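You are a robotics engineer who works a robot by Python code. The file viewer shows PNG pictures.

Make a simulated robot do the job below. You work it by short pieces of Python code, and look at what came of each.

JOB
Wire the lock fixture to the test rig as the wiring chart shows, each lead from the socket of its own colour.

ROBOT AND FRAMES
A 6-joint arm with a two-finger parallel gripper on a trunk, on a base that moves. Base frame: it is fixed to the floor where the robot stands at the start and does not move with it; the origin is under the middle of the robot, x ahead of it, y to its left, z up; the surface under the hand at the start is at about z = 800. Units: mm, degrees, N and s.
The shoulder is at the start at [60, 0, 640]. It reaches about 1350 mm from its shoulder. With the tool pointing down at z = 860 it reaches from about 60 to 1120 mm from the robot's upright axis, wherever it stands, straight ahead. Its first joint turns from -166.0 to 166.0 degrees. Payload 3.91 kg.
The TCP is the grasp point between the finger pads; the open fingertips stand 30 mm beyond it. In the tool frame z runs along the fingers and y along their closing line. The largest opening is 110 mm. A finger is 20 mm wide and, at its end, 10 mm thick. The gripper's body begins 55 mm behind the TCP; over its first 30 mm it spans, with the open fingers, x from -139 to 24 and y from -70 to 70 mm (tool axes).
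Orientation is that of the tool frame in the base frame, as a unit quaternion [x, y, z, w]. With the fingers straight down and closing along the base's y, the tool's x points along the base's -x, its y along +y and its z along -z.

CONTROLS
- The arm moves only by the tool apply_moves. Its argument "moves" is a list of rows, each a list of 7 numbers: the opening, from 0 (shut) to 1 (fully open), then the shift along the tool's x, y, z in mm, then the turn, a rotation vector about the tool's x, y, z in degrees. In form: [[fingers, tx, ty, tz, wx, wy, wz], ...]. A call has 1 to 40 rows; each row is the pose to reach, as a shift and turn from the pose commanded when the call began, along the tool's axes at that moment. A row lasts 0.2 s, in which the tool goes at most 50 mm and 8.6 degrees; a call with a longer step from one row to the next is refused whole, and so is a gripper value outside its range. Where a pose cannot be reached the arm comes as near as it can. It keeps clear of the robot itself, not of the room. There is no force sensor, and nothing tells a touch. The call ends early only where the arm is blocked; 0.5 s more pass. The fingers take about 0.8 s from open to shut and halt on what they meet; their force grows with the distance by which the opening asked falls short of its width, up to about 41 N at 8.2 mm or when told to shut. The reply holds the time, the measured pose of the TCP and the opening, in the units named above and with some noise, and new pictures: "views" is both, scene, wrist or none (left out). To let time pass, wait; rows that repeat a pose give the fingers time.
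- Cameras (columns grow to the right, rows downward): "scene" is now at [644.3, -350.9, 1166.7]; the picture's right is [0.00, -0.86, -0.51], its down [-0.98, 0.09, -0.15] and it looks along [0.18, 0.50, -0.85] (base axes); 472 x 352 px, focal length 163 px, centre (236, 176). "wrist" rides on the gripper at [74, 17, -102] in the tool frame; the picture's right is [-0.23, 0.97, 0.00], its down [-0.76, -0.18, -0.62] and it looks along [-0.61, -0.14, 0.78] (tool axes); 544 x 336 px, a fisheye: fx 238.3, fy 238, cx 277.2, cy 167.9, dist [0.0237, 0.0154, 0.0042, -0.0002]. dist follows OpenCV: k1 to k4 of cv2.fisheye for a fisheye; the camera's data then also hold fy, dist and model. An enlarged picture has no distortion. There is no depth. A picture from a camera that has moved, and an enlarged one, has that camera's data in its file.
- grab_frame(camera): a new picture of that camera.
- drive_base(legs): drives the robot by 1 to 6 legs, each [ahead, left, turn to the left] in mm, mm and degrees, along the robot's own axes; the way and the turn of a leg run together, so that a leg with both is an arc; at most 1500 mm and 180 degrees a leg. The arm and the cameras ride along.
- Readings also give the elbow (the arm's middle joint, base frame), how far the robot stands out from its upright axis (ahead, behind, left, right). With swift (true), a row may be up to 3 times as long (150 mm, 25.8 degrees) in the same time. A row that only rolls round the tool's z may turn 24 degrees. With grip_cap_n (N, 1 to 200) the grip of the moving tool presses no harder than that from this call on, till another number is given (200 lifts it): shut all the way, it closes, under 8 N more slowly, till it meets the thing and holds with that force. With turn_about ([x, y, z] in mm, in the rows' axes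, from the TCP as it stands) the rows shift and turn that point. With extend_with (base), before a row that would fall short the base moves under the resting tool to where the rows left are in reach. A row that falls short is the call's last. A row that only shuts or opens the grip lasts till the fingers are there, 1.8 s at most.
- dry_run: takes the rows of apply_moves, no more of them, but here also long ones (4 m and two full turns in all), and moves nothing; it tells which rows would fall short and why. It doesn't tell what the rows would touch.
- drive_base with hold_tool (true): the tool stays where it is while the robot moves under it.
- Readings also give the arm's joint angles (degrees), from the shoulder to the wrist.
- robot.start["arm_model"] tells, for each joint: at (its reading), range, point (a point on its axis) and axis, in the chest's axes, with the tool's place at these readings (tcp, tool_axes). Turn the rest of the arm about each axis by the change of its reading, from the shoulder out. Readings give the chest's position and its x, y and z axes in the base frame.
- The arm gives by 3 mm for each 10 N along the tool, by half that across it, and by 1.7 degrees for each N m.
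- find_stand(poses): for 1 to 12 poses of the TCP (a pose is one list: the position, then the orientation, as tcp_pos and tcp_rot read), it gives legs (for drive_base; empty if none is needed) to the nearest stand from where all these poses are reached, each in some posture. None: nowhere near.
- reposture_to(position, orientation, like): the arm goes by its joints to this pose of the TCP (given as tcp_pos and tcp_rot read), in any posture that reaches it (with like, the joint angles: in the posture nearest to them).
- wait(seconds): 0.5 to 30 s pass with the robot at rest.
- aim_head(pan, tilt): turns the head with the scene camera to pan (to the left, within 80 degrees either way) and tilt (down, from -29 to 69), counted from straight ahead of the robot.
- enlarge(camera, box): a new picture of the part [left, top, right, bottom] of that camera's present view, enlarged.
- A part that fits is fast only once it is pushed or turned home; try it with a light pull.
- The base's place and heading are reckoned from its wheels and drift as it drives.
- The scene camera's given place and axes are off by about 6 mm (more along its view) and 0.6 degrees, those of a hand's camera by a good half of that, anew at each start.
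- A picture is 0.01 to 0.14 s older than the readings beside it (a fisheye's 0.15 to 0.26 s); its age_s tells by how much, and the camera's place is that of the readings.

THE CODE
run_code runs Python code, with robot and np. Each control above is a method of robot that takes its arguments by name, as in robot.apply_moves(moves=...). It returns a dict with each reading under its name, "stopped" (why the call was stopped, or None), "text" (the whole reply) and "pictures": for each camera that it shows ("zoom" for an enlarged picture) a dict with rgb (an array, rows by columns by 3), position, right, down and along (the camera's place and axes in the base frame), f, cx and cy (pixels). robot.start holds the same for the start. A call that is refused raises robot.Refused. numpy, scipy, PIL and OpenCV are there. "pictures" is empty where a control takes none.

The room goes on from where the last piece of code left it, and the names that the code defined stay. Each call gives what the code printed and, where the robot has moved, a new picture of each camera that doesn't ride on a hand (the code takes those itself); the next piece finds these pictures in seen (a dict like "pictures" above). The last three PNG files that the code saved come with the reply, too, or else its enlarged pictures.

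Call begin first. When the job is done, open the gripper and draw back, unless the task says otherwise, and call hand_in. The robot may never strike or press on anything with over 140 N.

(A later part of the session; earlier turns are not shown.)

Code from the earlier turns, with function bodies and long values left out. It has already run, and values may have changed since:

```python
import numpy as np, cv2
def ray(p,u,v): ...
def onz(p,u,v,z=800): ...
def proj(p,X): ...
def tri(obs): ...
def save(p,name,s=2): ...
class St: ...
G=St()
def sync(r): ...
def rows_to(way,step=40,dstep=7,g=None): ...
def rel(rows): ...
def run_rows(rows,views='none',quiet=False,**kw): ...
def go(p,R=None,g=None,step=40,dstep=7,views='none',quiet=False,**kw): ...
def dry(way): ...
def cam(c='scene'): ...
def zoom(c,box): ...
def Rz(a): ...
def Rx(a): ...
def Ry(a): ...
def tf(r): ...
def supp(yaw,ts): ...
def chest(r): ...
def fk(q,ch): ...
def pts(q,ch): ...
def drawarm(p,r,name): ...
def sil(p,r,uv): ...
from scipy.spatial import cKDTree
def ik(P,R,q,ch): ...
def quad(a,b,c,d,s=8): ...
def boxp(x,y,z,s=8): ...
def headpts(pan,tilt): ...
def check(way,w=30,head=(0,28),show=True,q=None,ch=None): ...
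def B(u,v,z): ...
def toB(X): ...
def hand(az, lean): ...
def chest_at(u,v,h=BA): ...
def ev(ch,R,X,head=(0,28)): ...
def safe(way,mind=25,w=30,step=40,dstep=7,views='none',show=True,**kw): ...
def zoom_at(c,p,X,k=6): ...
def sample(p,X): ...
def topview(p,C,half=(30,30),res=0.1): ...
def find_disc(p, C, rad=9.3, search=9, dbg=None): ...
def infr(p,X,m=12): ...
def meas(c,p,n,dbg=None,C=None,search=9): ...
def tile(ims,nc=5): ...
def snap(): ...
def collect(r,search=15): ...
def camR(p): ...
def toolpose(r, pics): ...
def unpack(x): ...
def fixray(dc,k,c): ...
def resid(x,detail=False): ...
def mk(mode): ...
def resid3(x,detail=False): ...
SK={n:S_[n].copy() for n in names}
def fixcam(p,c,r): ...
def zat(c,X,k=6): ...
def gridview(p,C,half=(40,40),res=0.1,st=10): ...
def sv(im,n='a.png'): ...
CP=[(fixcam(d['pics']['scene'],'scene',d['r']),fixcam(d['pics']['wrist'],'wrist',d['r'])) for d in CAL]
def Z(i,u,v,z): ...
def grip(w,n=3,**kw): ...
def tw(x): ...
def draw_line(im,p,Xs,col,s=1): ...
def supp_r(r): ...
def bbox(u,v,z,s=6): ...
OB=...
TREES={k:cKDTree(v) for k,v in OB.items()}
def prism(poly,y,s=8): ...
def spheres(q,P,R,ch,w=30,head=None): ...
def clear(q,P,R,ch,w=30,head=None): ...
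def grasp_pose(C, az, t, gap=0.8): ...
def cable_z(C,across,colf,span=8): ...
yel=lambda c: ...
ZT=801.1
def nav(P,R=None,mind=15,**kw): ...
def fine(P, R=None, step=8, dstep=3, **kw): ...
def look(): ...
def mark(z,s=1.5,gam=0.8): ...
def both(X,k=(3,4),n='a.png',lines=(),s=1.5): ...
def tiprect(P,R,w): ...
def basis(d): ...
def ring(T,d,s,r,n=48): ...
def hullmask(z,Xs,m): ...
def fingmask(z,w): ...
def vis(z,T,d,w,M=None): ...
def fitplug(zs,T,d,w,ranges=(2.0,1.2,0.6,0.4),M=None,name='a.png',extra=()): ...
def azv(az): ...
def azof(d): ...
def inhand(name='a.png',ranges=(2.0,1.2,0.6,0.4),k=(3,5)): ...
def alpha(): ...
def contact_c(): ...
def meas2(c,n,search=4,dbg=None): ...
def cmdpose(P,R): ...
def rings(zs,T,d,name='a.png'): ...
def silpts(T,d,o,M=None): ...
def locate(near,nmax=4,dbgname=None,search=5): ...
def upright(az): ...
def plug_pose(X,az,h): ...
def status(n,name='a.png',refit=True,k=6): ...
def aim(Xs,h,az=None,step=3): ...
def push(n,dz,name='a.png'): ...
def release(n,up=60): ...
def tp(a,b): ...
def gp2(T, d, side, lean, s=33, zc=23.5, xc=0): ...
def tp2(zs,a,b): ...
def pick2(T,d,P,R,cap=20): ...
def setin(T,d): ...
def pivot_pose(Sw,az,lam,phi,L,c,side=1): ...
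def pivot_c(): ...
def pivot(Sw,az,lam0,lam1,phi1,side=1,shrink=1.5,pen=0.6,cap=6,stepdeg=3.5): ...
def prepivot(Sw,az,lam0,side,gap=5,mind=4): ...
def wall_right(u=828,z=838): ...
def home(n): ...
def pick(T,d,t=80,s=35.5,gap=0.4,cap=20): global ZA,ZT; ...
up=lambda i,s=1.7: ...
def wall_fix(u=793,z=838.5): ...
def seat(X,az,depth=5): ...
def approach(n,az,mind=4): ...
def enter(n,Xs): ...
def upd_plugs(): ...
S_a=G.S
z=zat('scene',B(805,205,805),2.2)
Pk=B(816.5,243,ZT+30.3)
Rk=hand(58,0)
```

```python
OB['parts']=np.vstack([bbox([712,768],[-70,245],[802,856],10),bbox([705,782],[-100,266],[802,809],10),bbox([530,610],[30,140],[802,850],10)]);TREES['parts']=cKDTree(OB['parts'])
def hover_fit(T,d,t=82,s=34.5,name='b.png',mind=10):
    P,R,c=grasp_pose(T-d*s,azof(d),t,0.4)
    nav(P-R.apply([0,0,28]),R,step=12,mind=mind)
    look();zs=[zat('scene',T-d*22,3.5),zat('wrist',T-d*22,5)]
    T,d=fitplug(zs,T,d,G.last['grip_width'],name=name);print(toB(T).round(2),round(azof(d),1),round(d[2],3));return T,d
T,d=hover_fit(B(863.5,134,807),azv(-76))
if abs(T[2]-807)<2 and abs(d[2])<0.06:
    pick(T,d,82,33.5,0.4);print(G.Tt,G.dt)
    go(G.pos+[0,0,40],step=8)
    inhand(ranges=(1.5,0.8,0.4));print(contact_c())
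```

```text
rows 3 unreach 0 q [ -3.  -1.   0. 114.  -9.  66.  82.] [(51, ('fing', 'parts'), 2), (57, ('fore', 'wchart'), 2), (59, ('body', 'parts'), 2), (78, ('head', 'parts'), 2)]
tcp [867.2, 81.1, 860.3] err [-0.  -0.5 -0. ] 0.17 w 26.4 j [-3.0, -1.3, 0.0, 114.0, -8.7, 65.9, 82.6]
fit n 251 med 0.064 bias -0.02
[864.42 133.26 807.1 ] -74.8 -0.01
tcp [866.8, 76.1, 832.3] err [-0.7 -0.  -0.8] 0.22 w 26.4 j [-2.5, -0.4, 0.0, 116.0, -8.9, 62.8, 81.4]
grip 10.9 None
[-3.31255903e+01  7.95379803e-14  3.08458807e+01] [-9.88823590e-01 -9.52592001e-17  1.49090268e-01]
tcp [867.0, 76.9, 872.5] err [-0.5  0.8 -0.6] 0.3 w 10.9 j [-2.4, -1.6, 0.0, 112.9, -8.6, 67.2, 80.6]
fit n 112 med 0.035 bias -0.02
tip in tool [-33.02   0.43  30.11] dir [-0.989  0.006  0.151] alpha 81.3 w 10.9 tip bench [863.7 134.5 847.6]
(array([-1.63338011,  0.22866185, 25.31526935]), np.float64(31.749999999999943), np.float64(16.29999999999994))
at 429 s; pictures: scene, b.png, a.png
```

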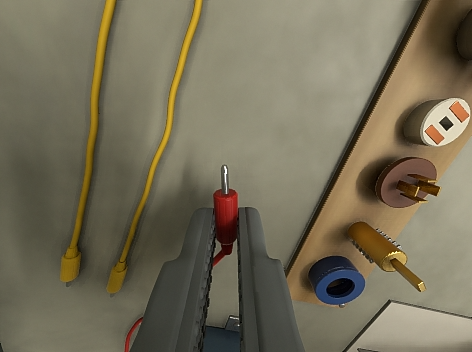

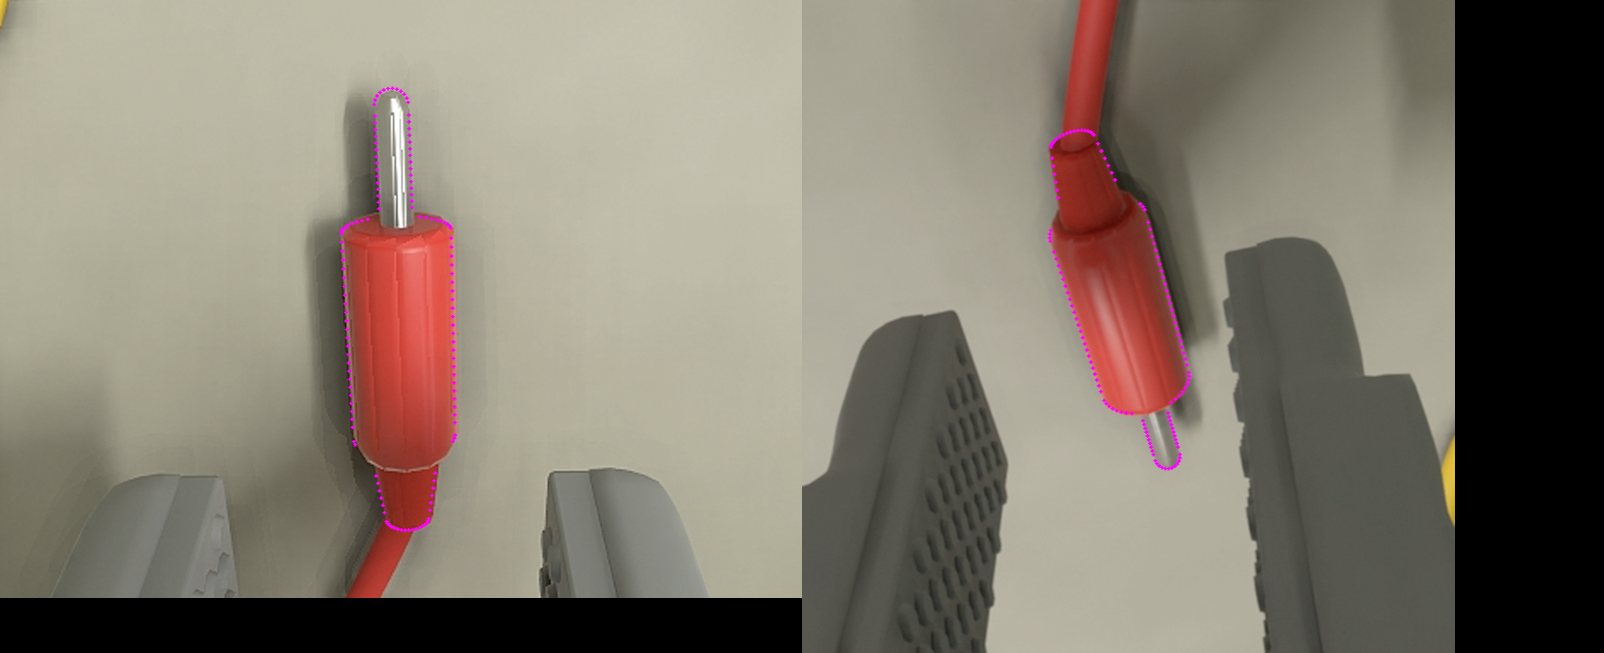

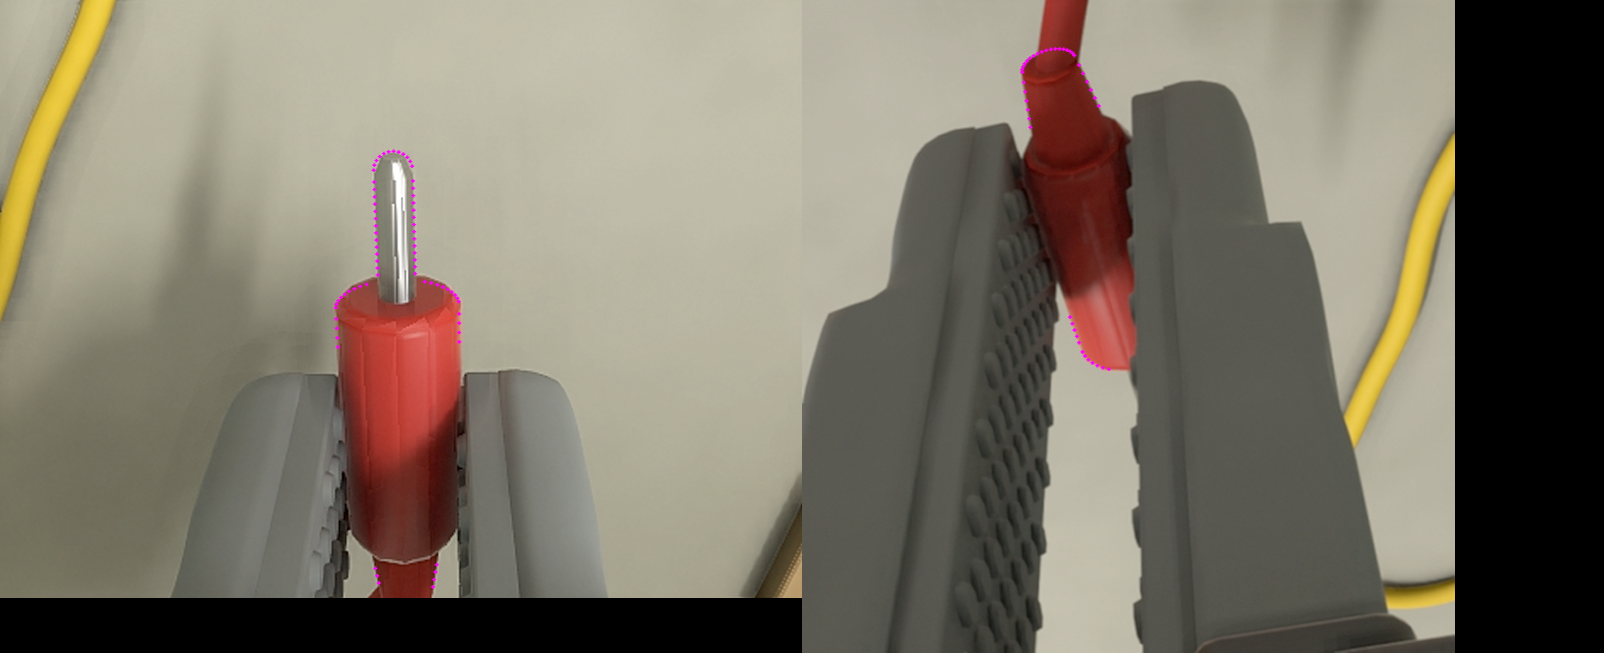

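```python
ch=chest(G.last);c,sc=pivot_c()
def wall_front(v,z=838.5):
    return SK['RED']+G.off+B(-33-1.75+(v-735.4)*0.0063,v-735.4,z-846.2)
G.off=np.zeros(3)
for v in (740,715,570,540):
  for lam,phi in ((12,69),(12,40),(8,20),(4,0)):
    P,R=pivot_pose(wall_front(v),0,lam,phi,sc-1.75,c);q,e=ik(P,R,[-45,10,0,90,0,80,45],ch)
    print(v,lam,phi,[(round(a),b,k) for a,b,k in clear(q,P,R,ch,12)[:4]])
```

```text
740 12 69 [(20, 'fing', 'fix'), (24, 'fore', 'wchart'), (26, 'head', 'fix'), (36, 'head', 'plugs')]
740 12 40 [(15, 'fing', 'fix'), (35, 'fore', 'wchart'), (39, 'head', 'fix'), (45, 'head', 'plugs')]
740 8 20 [(18, 'fing', 'fix'), (38, 'fore', 'wchart'), (49, 'head', 'fix'), (51, 'fing', 'plugs')]
740 4 0 [(20, 'fing', 'fix'), (40, 'fore', 'wchart'), (47, 'fing', 'plugs'), (55, 'head', 'fix')]
715 12 69 [(16, 'head', 'plugs'), (18, 'head', 'fix'), (20, 'fing', 'fix'), (25, 'fore', 'wchart')]
715 12 40 [(15, 'fing', 'fix'), (31, 'head', 'fix'), (32, 'head', 'plugs'), (36, 'fore', 'wchart')]
715 8 20 [(18, 'fing', 'fix'), (32, 'fing', 'plugs'), (40, 'fore', 'wchart'), (43, 'head', 'fix')]
715 4 0 [(20, 'fing', 'fix'), (25, 'fing', 'plugs'), (41, 'fore', 'wchart'), (50, 'head', 'fix')]
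570 12 69 [(18, 'head', 'fix'), (21, 'fing', 'rig'), (26, 'fing', 'fix'), (27, 'fore', 'wchart')]
570 12 40 [(16, 'fing', 'rig'), (25, 'fing', 'fix'), (31, 'head', 'fix'), (39, 'fore', 'wchart')]
570 8 20 [(18, 'fing', 'rig'), (26, 'fing', 'fix'), (42, 'fore', 'wchart'), (43, 'head', 'fix')]
570 4 0 [(20, 'fing', 'rig'), (28, 'fing', 'fix'), (41, 'fing', 'plugs'), (43, 'fore', 'wchart')]
540 12 69 [(14, 'head', 'plugs'), (21, 'fing', 'rig'), (26, 'fore', 'wchart'), (35, 'head', 'fix')]
540 12 40 [(16, 'fing', 'rig'), (31, 'head', 'plugs'), (33, 'fing', 'plugs'), (39, 'fore', 'wchart')]
540 8 20 [(18, 'fing', 'rig'), (26, 'fing', 'plugs'), (42, 'fore', 'wchart'), (44, 'head', 'plugs')]
540 4 0 [(17, 'fing', 'plugs'), (20, 'fing', 'rig'), (43, 'fore', 'wchart'), (53, 'fing', 'fix')]
at 429 s; pictures: none, as the robot has not moved
```

```python
safe([(B(855,220,990),hand(-75,0)),(B(830,370,1170),hand(-60,0)),(B(800,480,1240),hand(-30,0))],step=12,dstep=4,w=12);look();S1=G.S;W1=G.W
safe([(B(760,540,1240),hand(0,0))],step=10,dstep=4,w=12);look();S2=G.S;W2=G.W
sv(tile([up(S1['rgb'],2),up(W1['rgb'],1.7),up(S2['rgb'],2),up(W2['rgb'],1.7)],2),'a.png')
```

```text
rows 26 unreach 0 q [-31.   4.   0.  67.   0. 109.  61.] [(64, ('fing', 'parts'), 0), (72, ('fore', 'wchart'), 0), (88, ('body', 'parts'), 0), (88, ('upper', 'wchart'), 25)]
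tcp [844.7, 391.4, 1240.4] err [-2.5  0.6  0.4] 0.27 w 10.9 j [-31.0, 3.9, 0.0, 67.3, -0.1, 108.3, 61.2]
rows 7 unreach 0 q [-38.   4.   0.  67.   0. 109.  38.] [(87, ('upper', 'wchart'), 0), (124, ('fore', 'fchart'), 0), (124, ('fore', 'fix'), 0), (124, ('fore', 'gus'), 0)]
tcp [811.9, 455.9, 1239.7] err [-2.   1.1 -0.3] 0.19 w 10.9 j [-38.0, 4.1, 0.0, 67.2, -0.2, 108.3, 38.3]
at 442 s; pictures: scene, a.png
```

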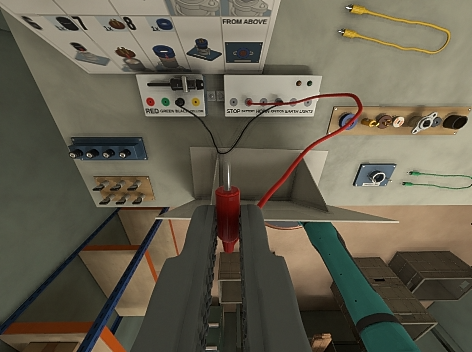

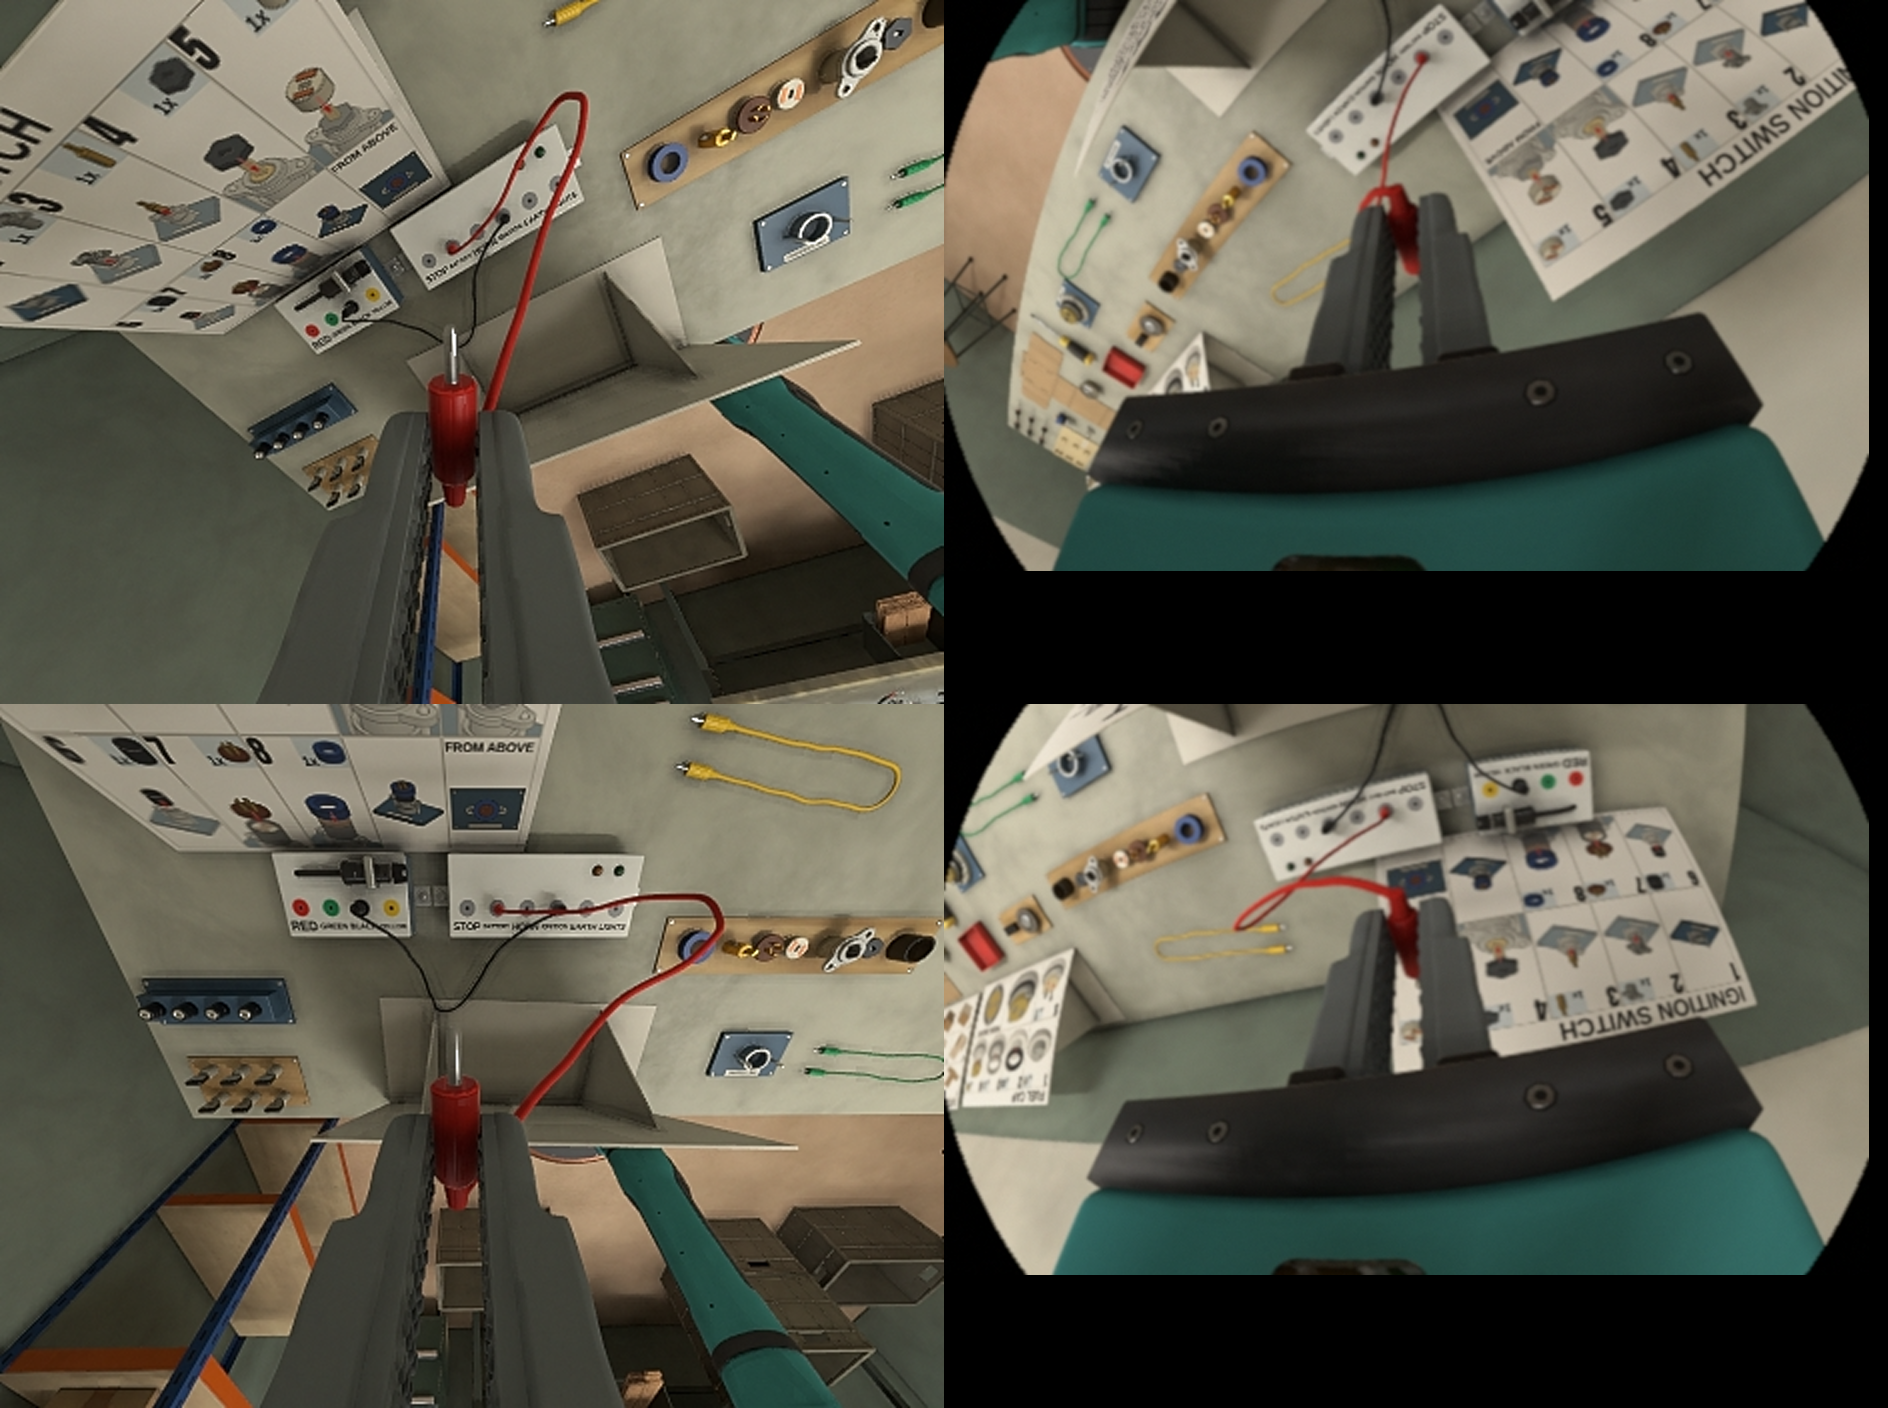

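```python
X,e=tri([(S1,858/2,342/2),(S2,797/2,(1148-704)/2),(W2,(1026-944)/1.7,(778-704)/1.7)]);print('TR',toB(X).round(1),np.round(e,1))
X,e=tri([(S2,312/2,(1140-704)/2),(CP[0][0],201/3,955/3)]);print('TL',toB(X).round(1),np.round(e,1))
G.off=np.zeros(3)
Pp,Rp=prepivot(wall_front(738),0,12,1,gap=5)
way=[(B(725,520,1150),hand(0,6)),(B(735,560,1060),hand(0,12)),(B(738,660,990),hand(0,12)),(Pp+[0,0,45],Rp)]
check(way,w=12)
safe(way[:2],step=10,dstep=3,w=12,mind=20);look();S1=G.S;W1=G.W
sv(tile([up(S1['rgb'],2),up(W1['rgb'],1.7)],2),'a.png')
```

```text
TR [ 615.6  251.1 1065. ] [1.2 0.4 1.6]
TL [ 628.4  669.3 1064.7] [1.6 1.6]
rows 23 unreach 0 q [-49.  15.   0.  88.   9.  85.  48.] [(33, ('wcam', 'wchart'), 19), (49, ('fing', 'fix'), 22), (50, ('fore', 'wchart'), 22), (58, ('upper', 'wchart'), 22)]
rows 10 unreach 0 q [-38.   3.   0.  89.   8.  98.  39.] [(89, ('fing', 'wchart'), 7), (91, ('upper', 'wchart'), 0), (105, ('body', 'wchart'), 9), (108, ('wcam', 'wchart'), 9)]
tcp [791.0, 477.1, 1059.4] err [-0.2 -0.2 -0.6] 0.29 w 10.9 j [-38.4, 2.5, 0.0, 88.9, 7.4, 97.9, 38.8]
at 447 s; pictures: scene, a.png
```

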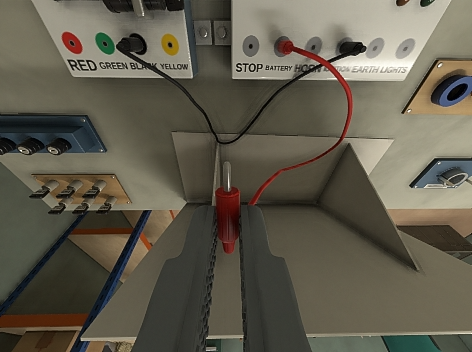

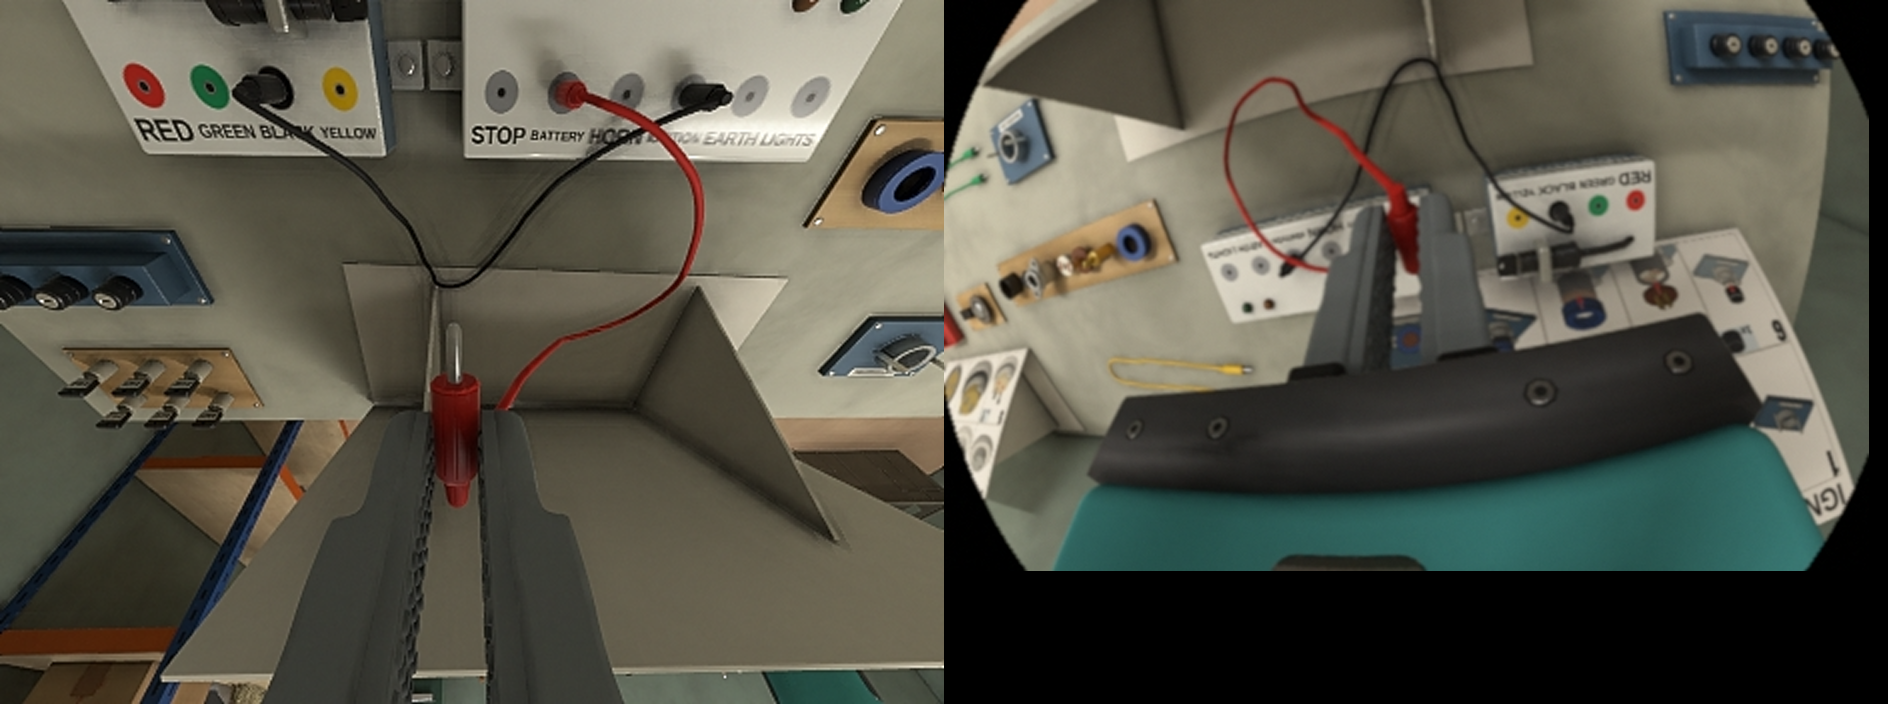

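```python
safe(way[2:],step=10,dstep=3,w=12,mind=20)
inhand(name=None,ranges=(1.0,0.6,0.4));locate('RED');save(G.S,'c.png',2)
P,R=prepivot(wall_front(738),0,12,1,gap=4)
check([(P,R)],w=11);fine(P,R,step=6)
look();locate('RED');Sw=wall_front(738);print(toB(Sw),toB(tw(G.Tt)),pivot_c())
z=zat('scene',Sw,3);im=mark(z,2)
for zz in (801.1,846.1): draw_line(im,z,[wall_front(v,zz)+B(1.75,0,0) for v in (700,757)],(255,255,0),2)
sv(im,'b.png')
```

```text
rows 13 unreach 0 q [-49.  15.   0.  88.   9.  85.  48.] [(33, ('wcam', 'wchart'), 9), (49, ('fing', 'fix'), 12), (50, ('fore', 'wchart'), 12), (58, ('upper', 'wchart'), 12)]
tcp [806.2, 654.0, 918.2] err [-1.9 -0.4 -1. ] 0.23 w 10.9 j [-49.2, 15.0, 0.0, 87.9, 9.0, 84.9, 47.8]
fit n 105 med 0.06 bias -0.02
tip in tool [-32.99   0.19  30.04] dir [-0.989 -0.     0.149] alpha 81.4 w 10.9 tip bench [756.8 737.5 881.8]
locate [('RED', 's', 120, 9.57), ('GREEN', 's', 120, 9.58), ('YELLOW', 'w', 120, 9.53), ('STOP', 'w', 120, 9.53), ('HORN', 'w', 97, 9.5), ('EARTH', 'w', 82, 9.45)] off [ 0.87 -0.62 -0.23] [ 0.08 -0.01 -0.06] sd [0.05 0.06 0.22] rms 0.24
rows 3 unreach 0 q [-49.  16.   0.  92.   9.  80.  47.] [(23, ('fing', 'fix'), 2), (23, ('fore', 'wchart'), 2), (26, ('head', 'fix'), 2), (32, ('head', 'plugs'), 2)]
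tcp [809.0, 653.1, 874.1] err [-2.9 -0.9 -0.9] 0.51 w 10.9 j [-49.0, 16.0, 0.0, 91.3, 9.1, 80.7, 46.9]
locate [('RED', 's', 120, 9.65), ('GREEN', 's', 120, 9.65), ('HORN', 'w', 93, 9.53), ('LIGHTS', 'w', 77, 9.46)] off [ 0.16 -0.8   0.1 ] [ 0.04 -0.   -0.02] sd [0.04 0.04 0.12] rms 0.1
[762.28946047 737.23192525 838.59985439] [759.72653576 736.80009041 837.82553667] (array([ 2.43025509,  0.19764172, 24.68991203]), np.float64(35.82499999999993))
at 455 s; pictures: scene, c.png, b.png
```

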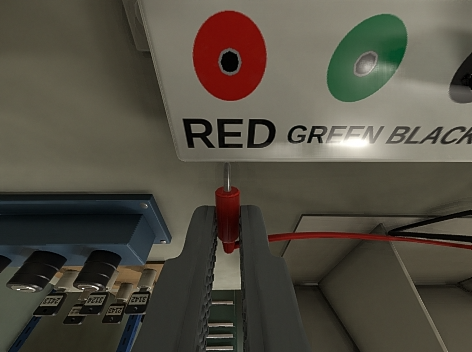

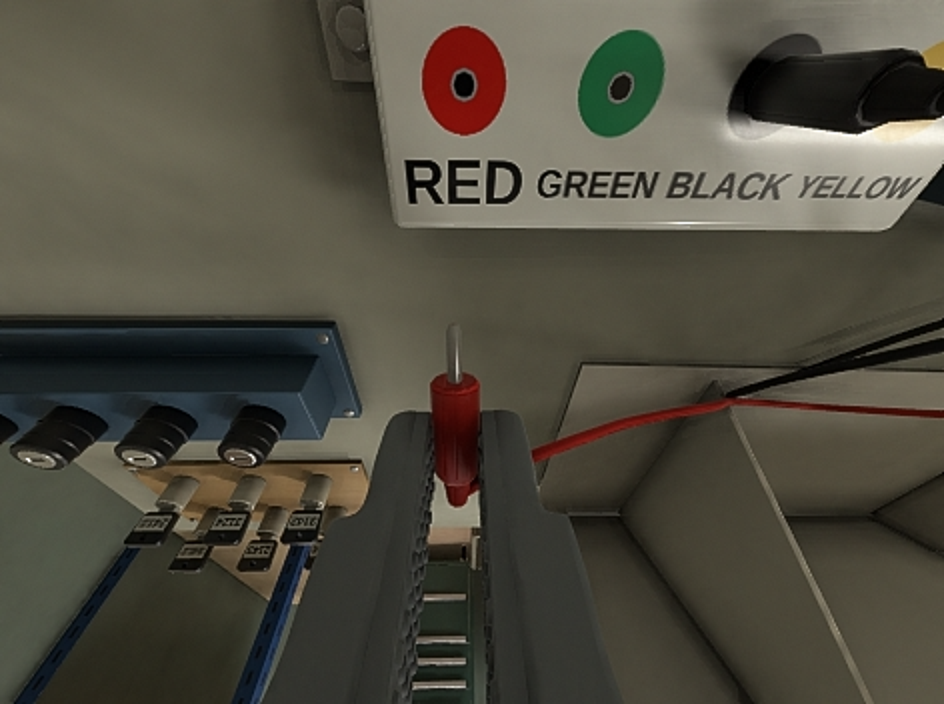

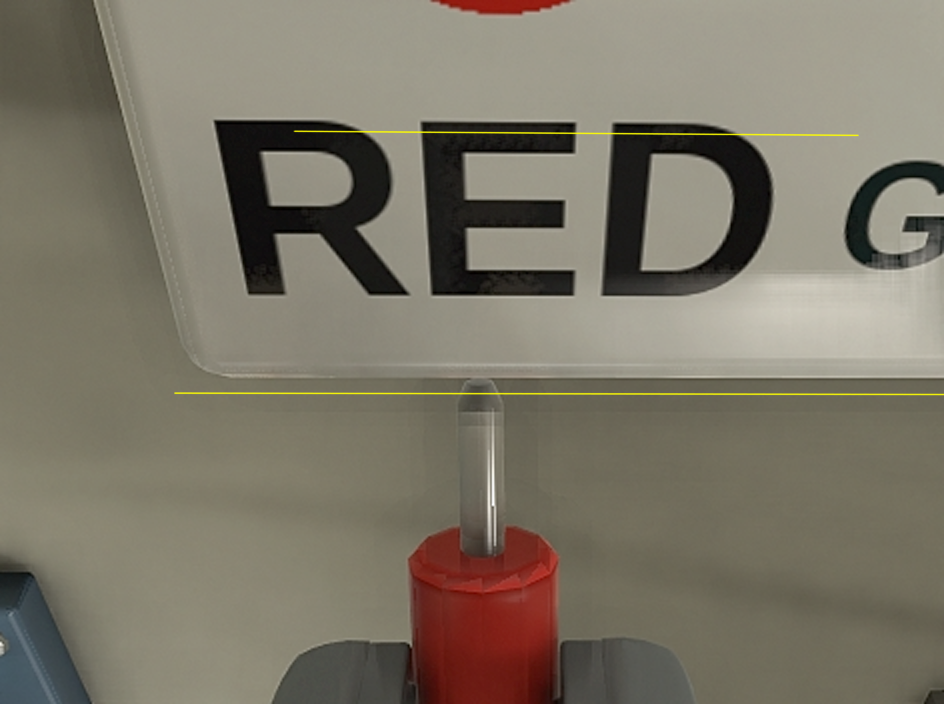

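```python
Sw=Sw+B(0.3,0,0)
pivot(Sw,0,12,10,30,side=1,shrink=1.3)
inhand(name='b.png',ranges=(2.5,1.5,0.8,0.4));print(contact_c())
```

```text
grip 10.9 None
tcp [827.8, 653.3, 890.5] err [-3.4  1.  -0.8] 0.54 w 11.0 j [-48.3, 16.5, 0.0, 88.7, 7.7, 81.5, 47.3]
fit n 84 med 0.061 bias -0.02
tip in tool [-18.67   0.28  52.42] dir [-0.611  0.005  0.792] alpha 37.7 w 10.9 tip bench [761.6 739.  835.6]
(array([ 2.32100656,  0.11742969, 25.23516214]), np.float64(34.34999999999993), np.float64(11.099999999999959))
at 460 s; pictures: scene, b.png
```

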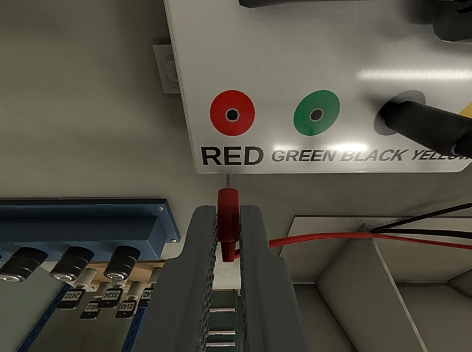

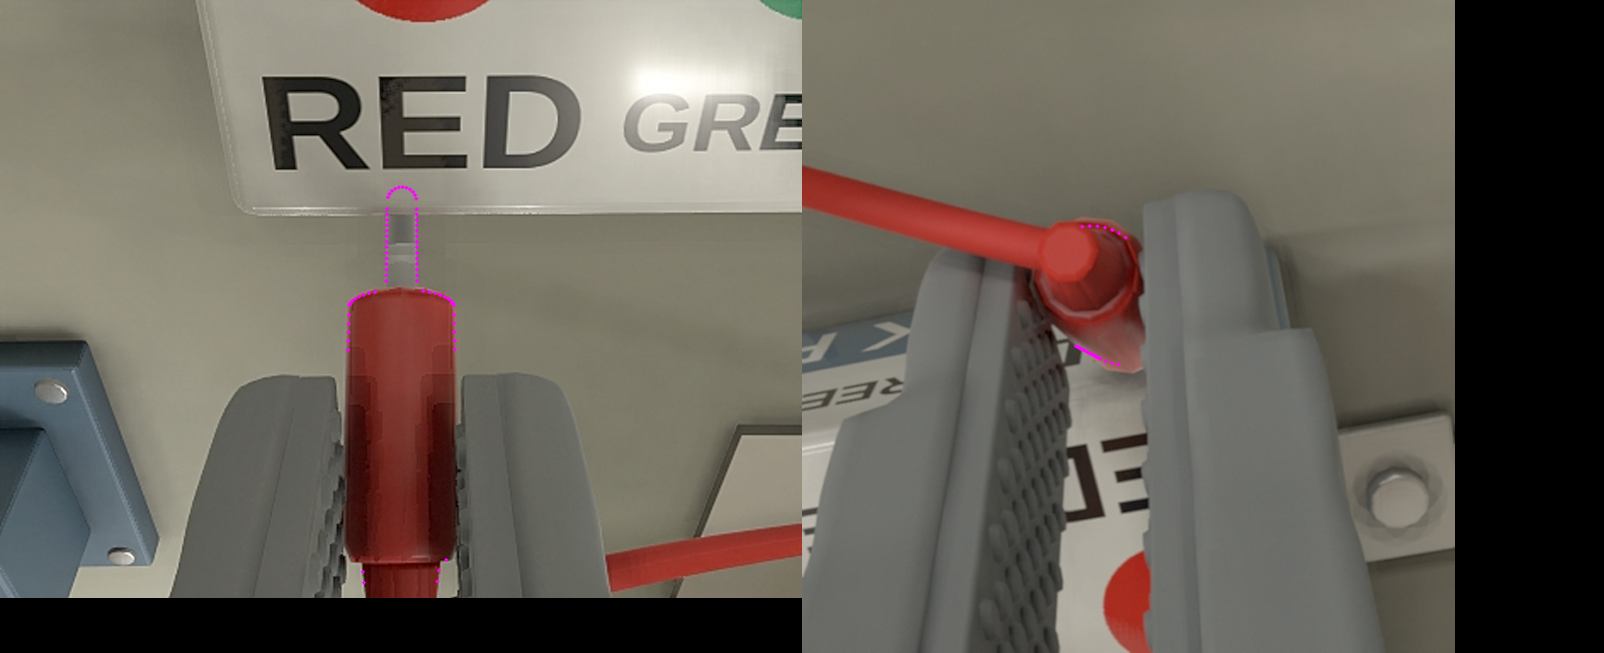

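```python
G.Tt=np.array([-19.6,0.28,52.0]);G.dt=np.array([-0.645,0.0,0.764])
Sw=tw(G.Tt-G.dt*1.75);print(toB(Sw))
pivot(Sw,0,10,3,0,side=1,shrink=1.0,pen=0.3)
go(G.pos-azv(0)*8+[0,0,28],step=5);grip(0,3,grip_cap_n=20)
nav(G.pos+B(20,0,10),hand(55,3),step=8,dstep=5,mind=15)
inhand(ranges=(3,2,1.2,0.6,0.4));print(contact_c());rings(G.zs,tw(G.Tt),G.Rm.apply(G.dt),'b.png')
```

```text
[761.68626101 738.99827997 837.36210658]
grip 10.9 None
tcp [845.0, 650.9, 895.1] err [-0.9  0.3 -0.5] 0.43 w 11.0 j [-48.9, 15.7, 0.0, 89.1, 2.3, 76.9, 48.3]
tcp [837.1, 650.7, 923.4] err [-0.9 -0.7 -0.2] 0.41 w 10.9 j [-49.4, 14.6, 0.0, 87.6, 2.1, 79.3, 49.0]
grip 10.9 None
rows 12 unreach 0 q [-49.  16.   0.  84.  -0.  82.  -6.] [(48, ('fing', 'fix'), 0), (54, ('wcam', 'wchart'), 10), (55, ('fore', 'wchart'), 0), (55, ('upper', 'wchart'), 11)]
tcp [856.2, 649.1, 932.8] err [-1.7 -0.2 -0.8] 0.28 w 10.9 j [-48.9, 16.3, 0.0, 84.3, -0.5, 82.2, -5.7]
fit n 96 med 0.067 bias 0.02
tip in tool [ 3.74  0.22 60.  ] dir [-0.031  0.002  1.   ] alpha 1.7 w 10.9 tip bench [777.1 732.  873.2]
(array([ 4.81399098,  0.14988217, 24.86971159]), np.float64(35.14999999999993), np.float64(9.499999999999964))
at 468 s; pictures: scene, a.png, b.png
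```

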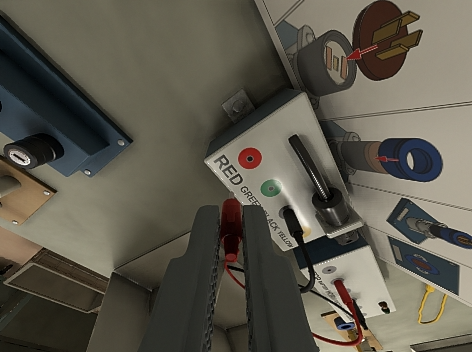

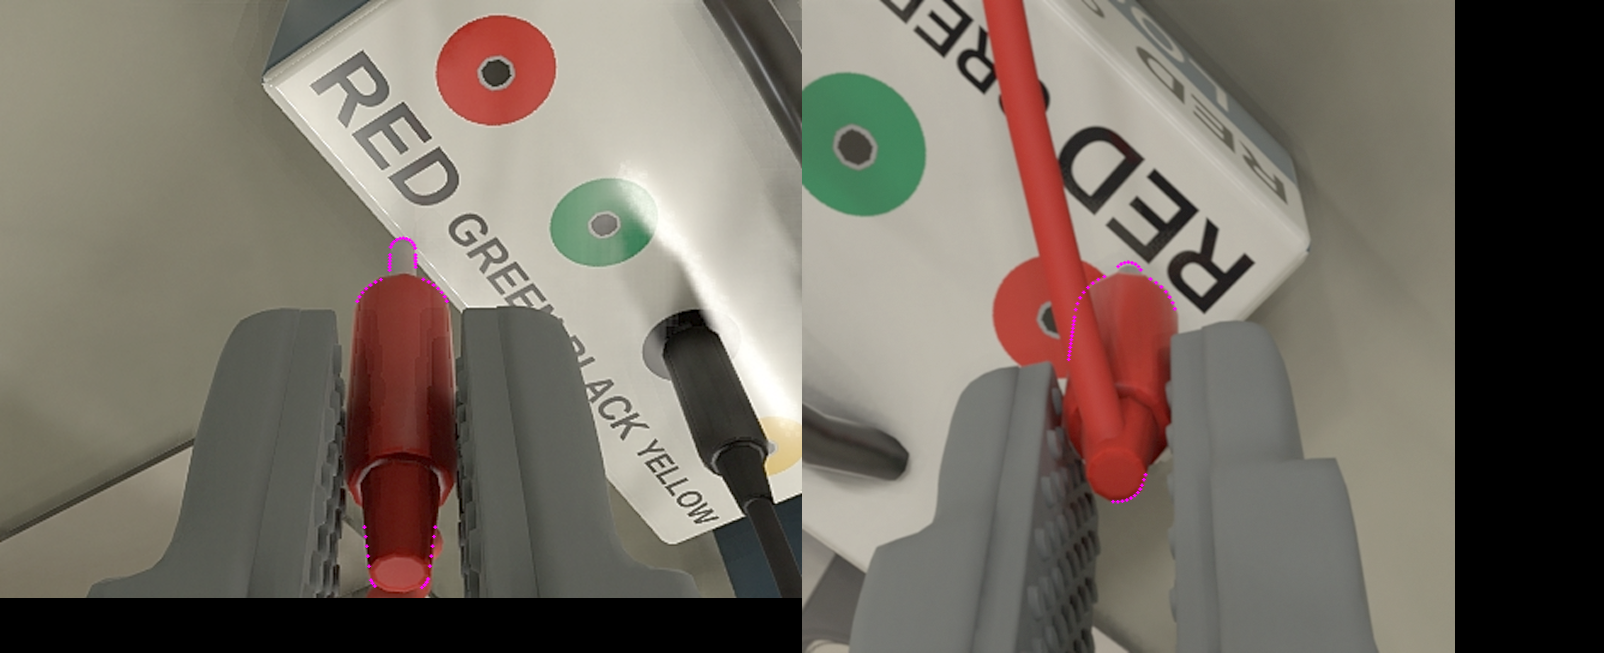

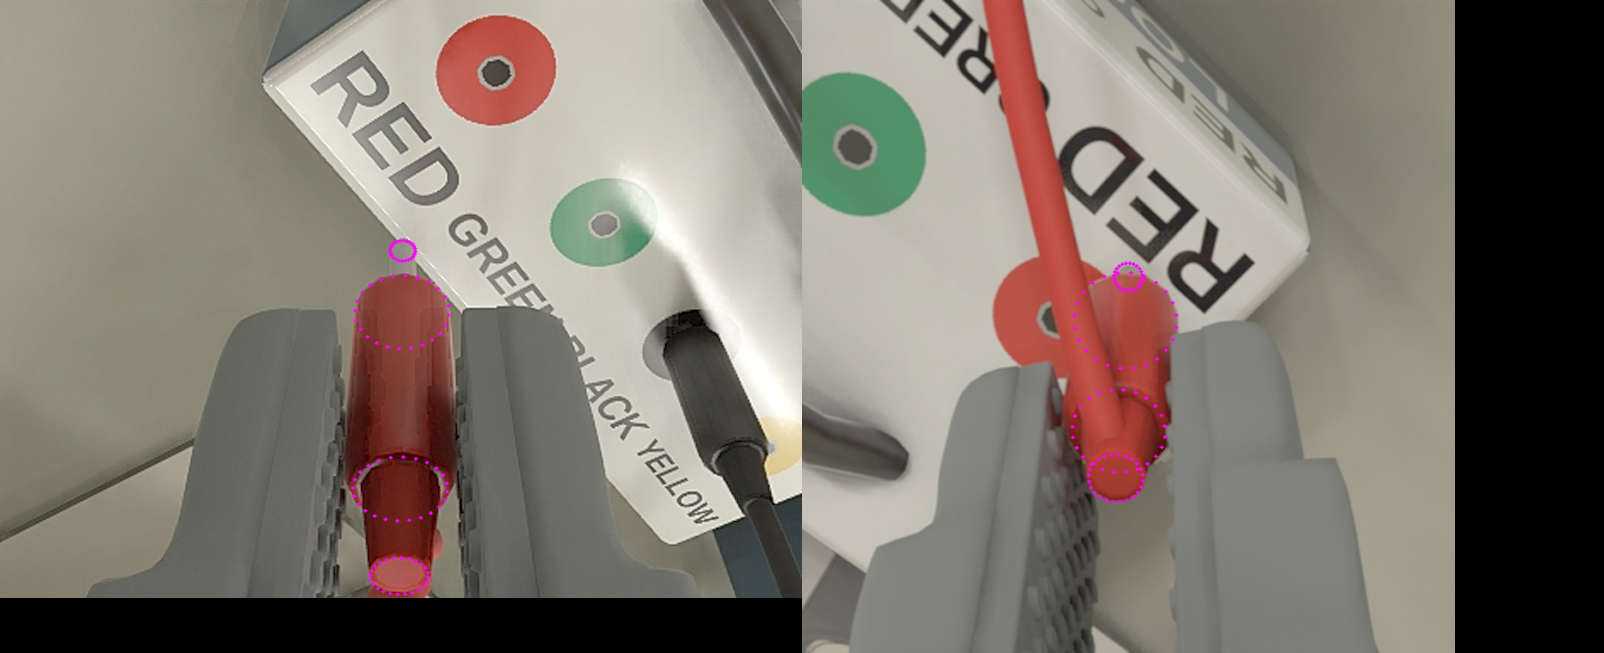

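```python
grip(0,3,grip_cap_n=200)
Xs=approach('RED',55);Xs=enter('RED',Xs)
```

```text
grip 10.6 None
rows 1 unreach 0 q [-48.  17.   0.  83.  -0.  81.  -7.] [(36, ('fing', 'fix'), 0), (52, ('upper', 'wchart'), 0), (58, ('fing', 'plugs'), 0), (58, ('head', 'ichart'), 0)]
tcp [873.6, 648.4, 931.6] err [-1.8  0.   1.4] 0.23 w 10.6 j [-47.9, 17.1, 0.0, 83.3, -0.4, 81.2, -6.7]
rows 1 unreach 0 q [-48.  17.   0.  85.  -0.  79.  -7.] [(23, ('fing', 'fix'), 0), (50, ('head', 'ichart'), 0), (51, ('upper', 'wchart'), 0), (55, ('fing', 'plugs'), 0)]
tcp [874.3, 647.6, 914.1] err [-1.1 -0.8 -0.1] 0.23 w 10.6 j [-47.9, 17.3, 0.0, 84.8, -0.4, 79.6, -6.7]
fit n 98 med 0.068 bias -0.02
tip in tool [ 3.84  0.19 60.14] dir [-0.028  0.001  1.   ] alpha 1.6 w 10.6 tip bench [796.1 733.6 853.6]
locate [('RED', 's', 112, 9.65), ('STOP', 's', 120, 9.64), ('GREEN', 'w', 120, 9.58), ('YELLOW', 'w', 120, 9.6)] off [ 0.93 -0.48  0.46] [-0.04  0.   -0.04] sd [0.06 0.06 0.14] rms 0.33
RED tip-socket (u,v,z) [-1.69 -1.36  6.96] tilt [-0.17 -0.32]
tcp [876.1, 649.0, 909.8] err [-1.  -0.2  0.1] 0.26 w 10.6 j [-47.9, 17.4, 0.0, 85.1, -0.4, 78.7, -7.2]
fit n 100 med 0.069 bias -0.02
tip in tool [ 3.85  0.21 60.14] dir [-0.027  0.002  1.   ] alpha 1.6 w 10.6 tip bench [797.9 735.5 849.8]
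locate [('RED', 's', 102, 9.64), ('STOP', 's', 120, 9.6), ('RED', 'w', 67, 9.64), ('GREEN', 'w', 120, 9.59)] off [ 0.8  -0.16  0.7 ] [ 0.01 -0.   -0.03] sd [0.09 0.07 0.21] rms 0.16
RED tip-socket (u,v,z) [0.2  0.22 2.87] tilt [0.09 0.1 ]
tcp [874.3, 649.1, 903.1] err [-2.5  0.   2.2] 0.33 w 10.6 j [-47.9, 17.5, 0.0, 85.7, -0.3, 78.1, -7.3]
fit n 96 med 0.078 bias -0.02
tip in tool [ 3.85  0.3  60.18] dir [-0.027  0.003  1.   ] alpha 1.6 w 10.6 tip bench [795.8 735.3 843. ]
locate [('RED', 's', 92, 9.69), ('STOP', 's', 120, 9.7), ('RED', 'w', 72, 9.61), ('GREEN', 'w', 120, 9.63)] off [-0.9  -0.07  1.26] [-0.1   0.01 -0.01] sd [0.09 0.07 0.21] rms 0.15
RED tip-socket (u,v,z) [-0.12 -0.11 -4.51] tilt [-0.04  0.01]
at 475 s; pictures: scene, c.png, b.png, a.png
```

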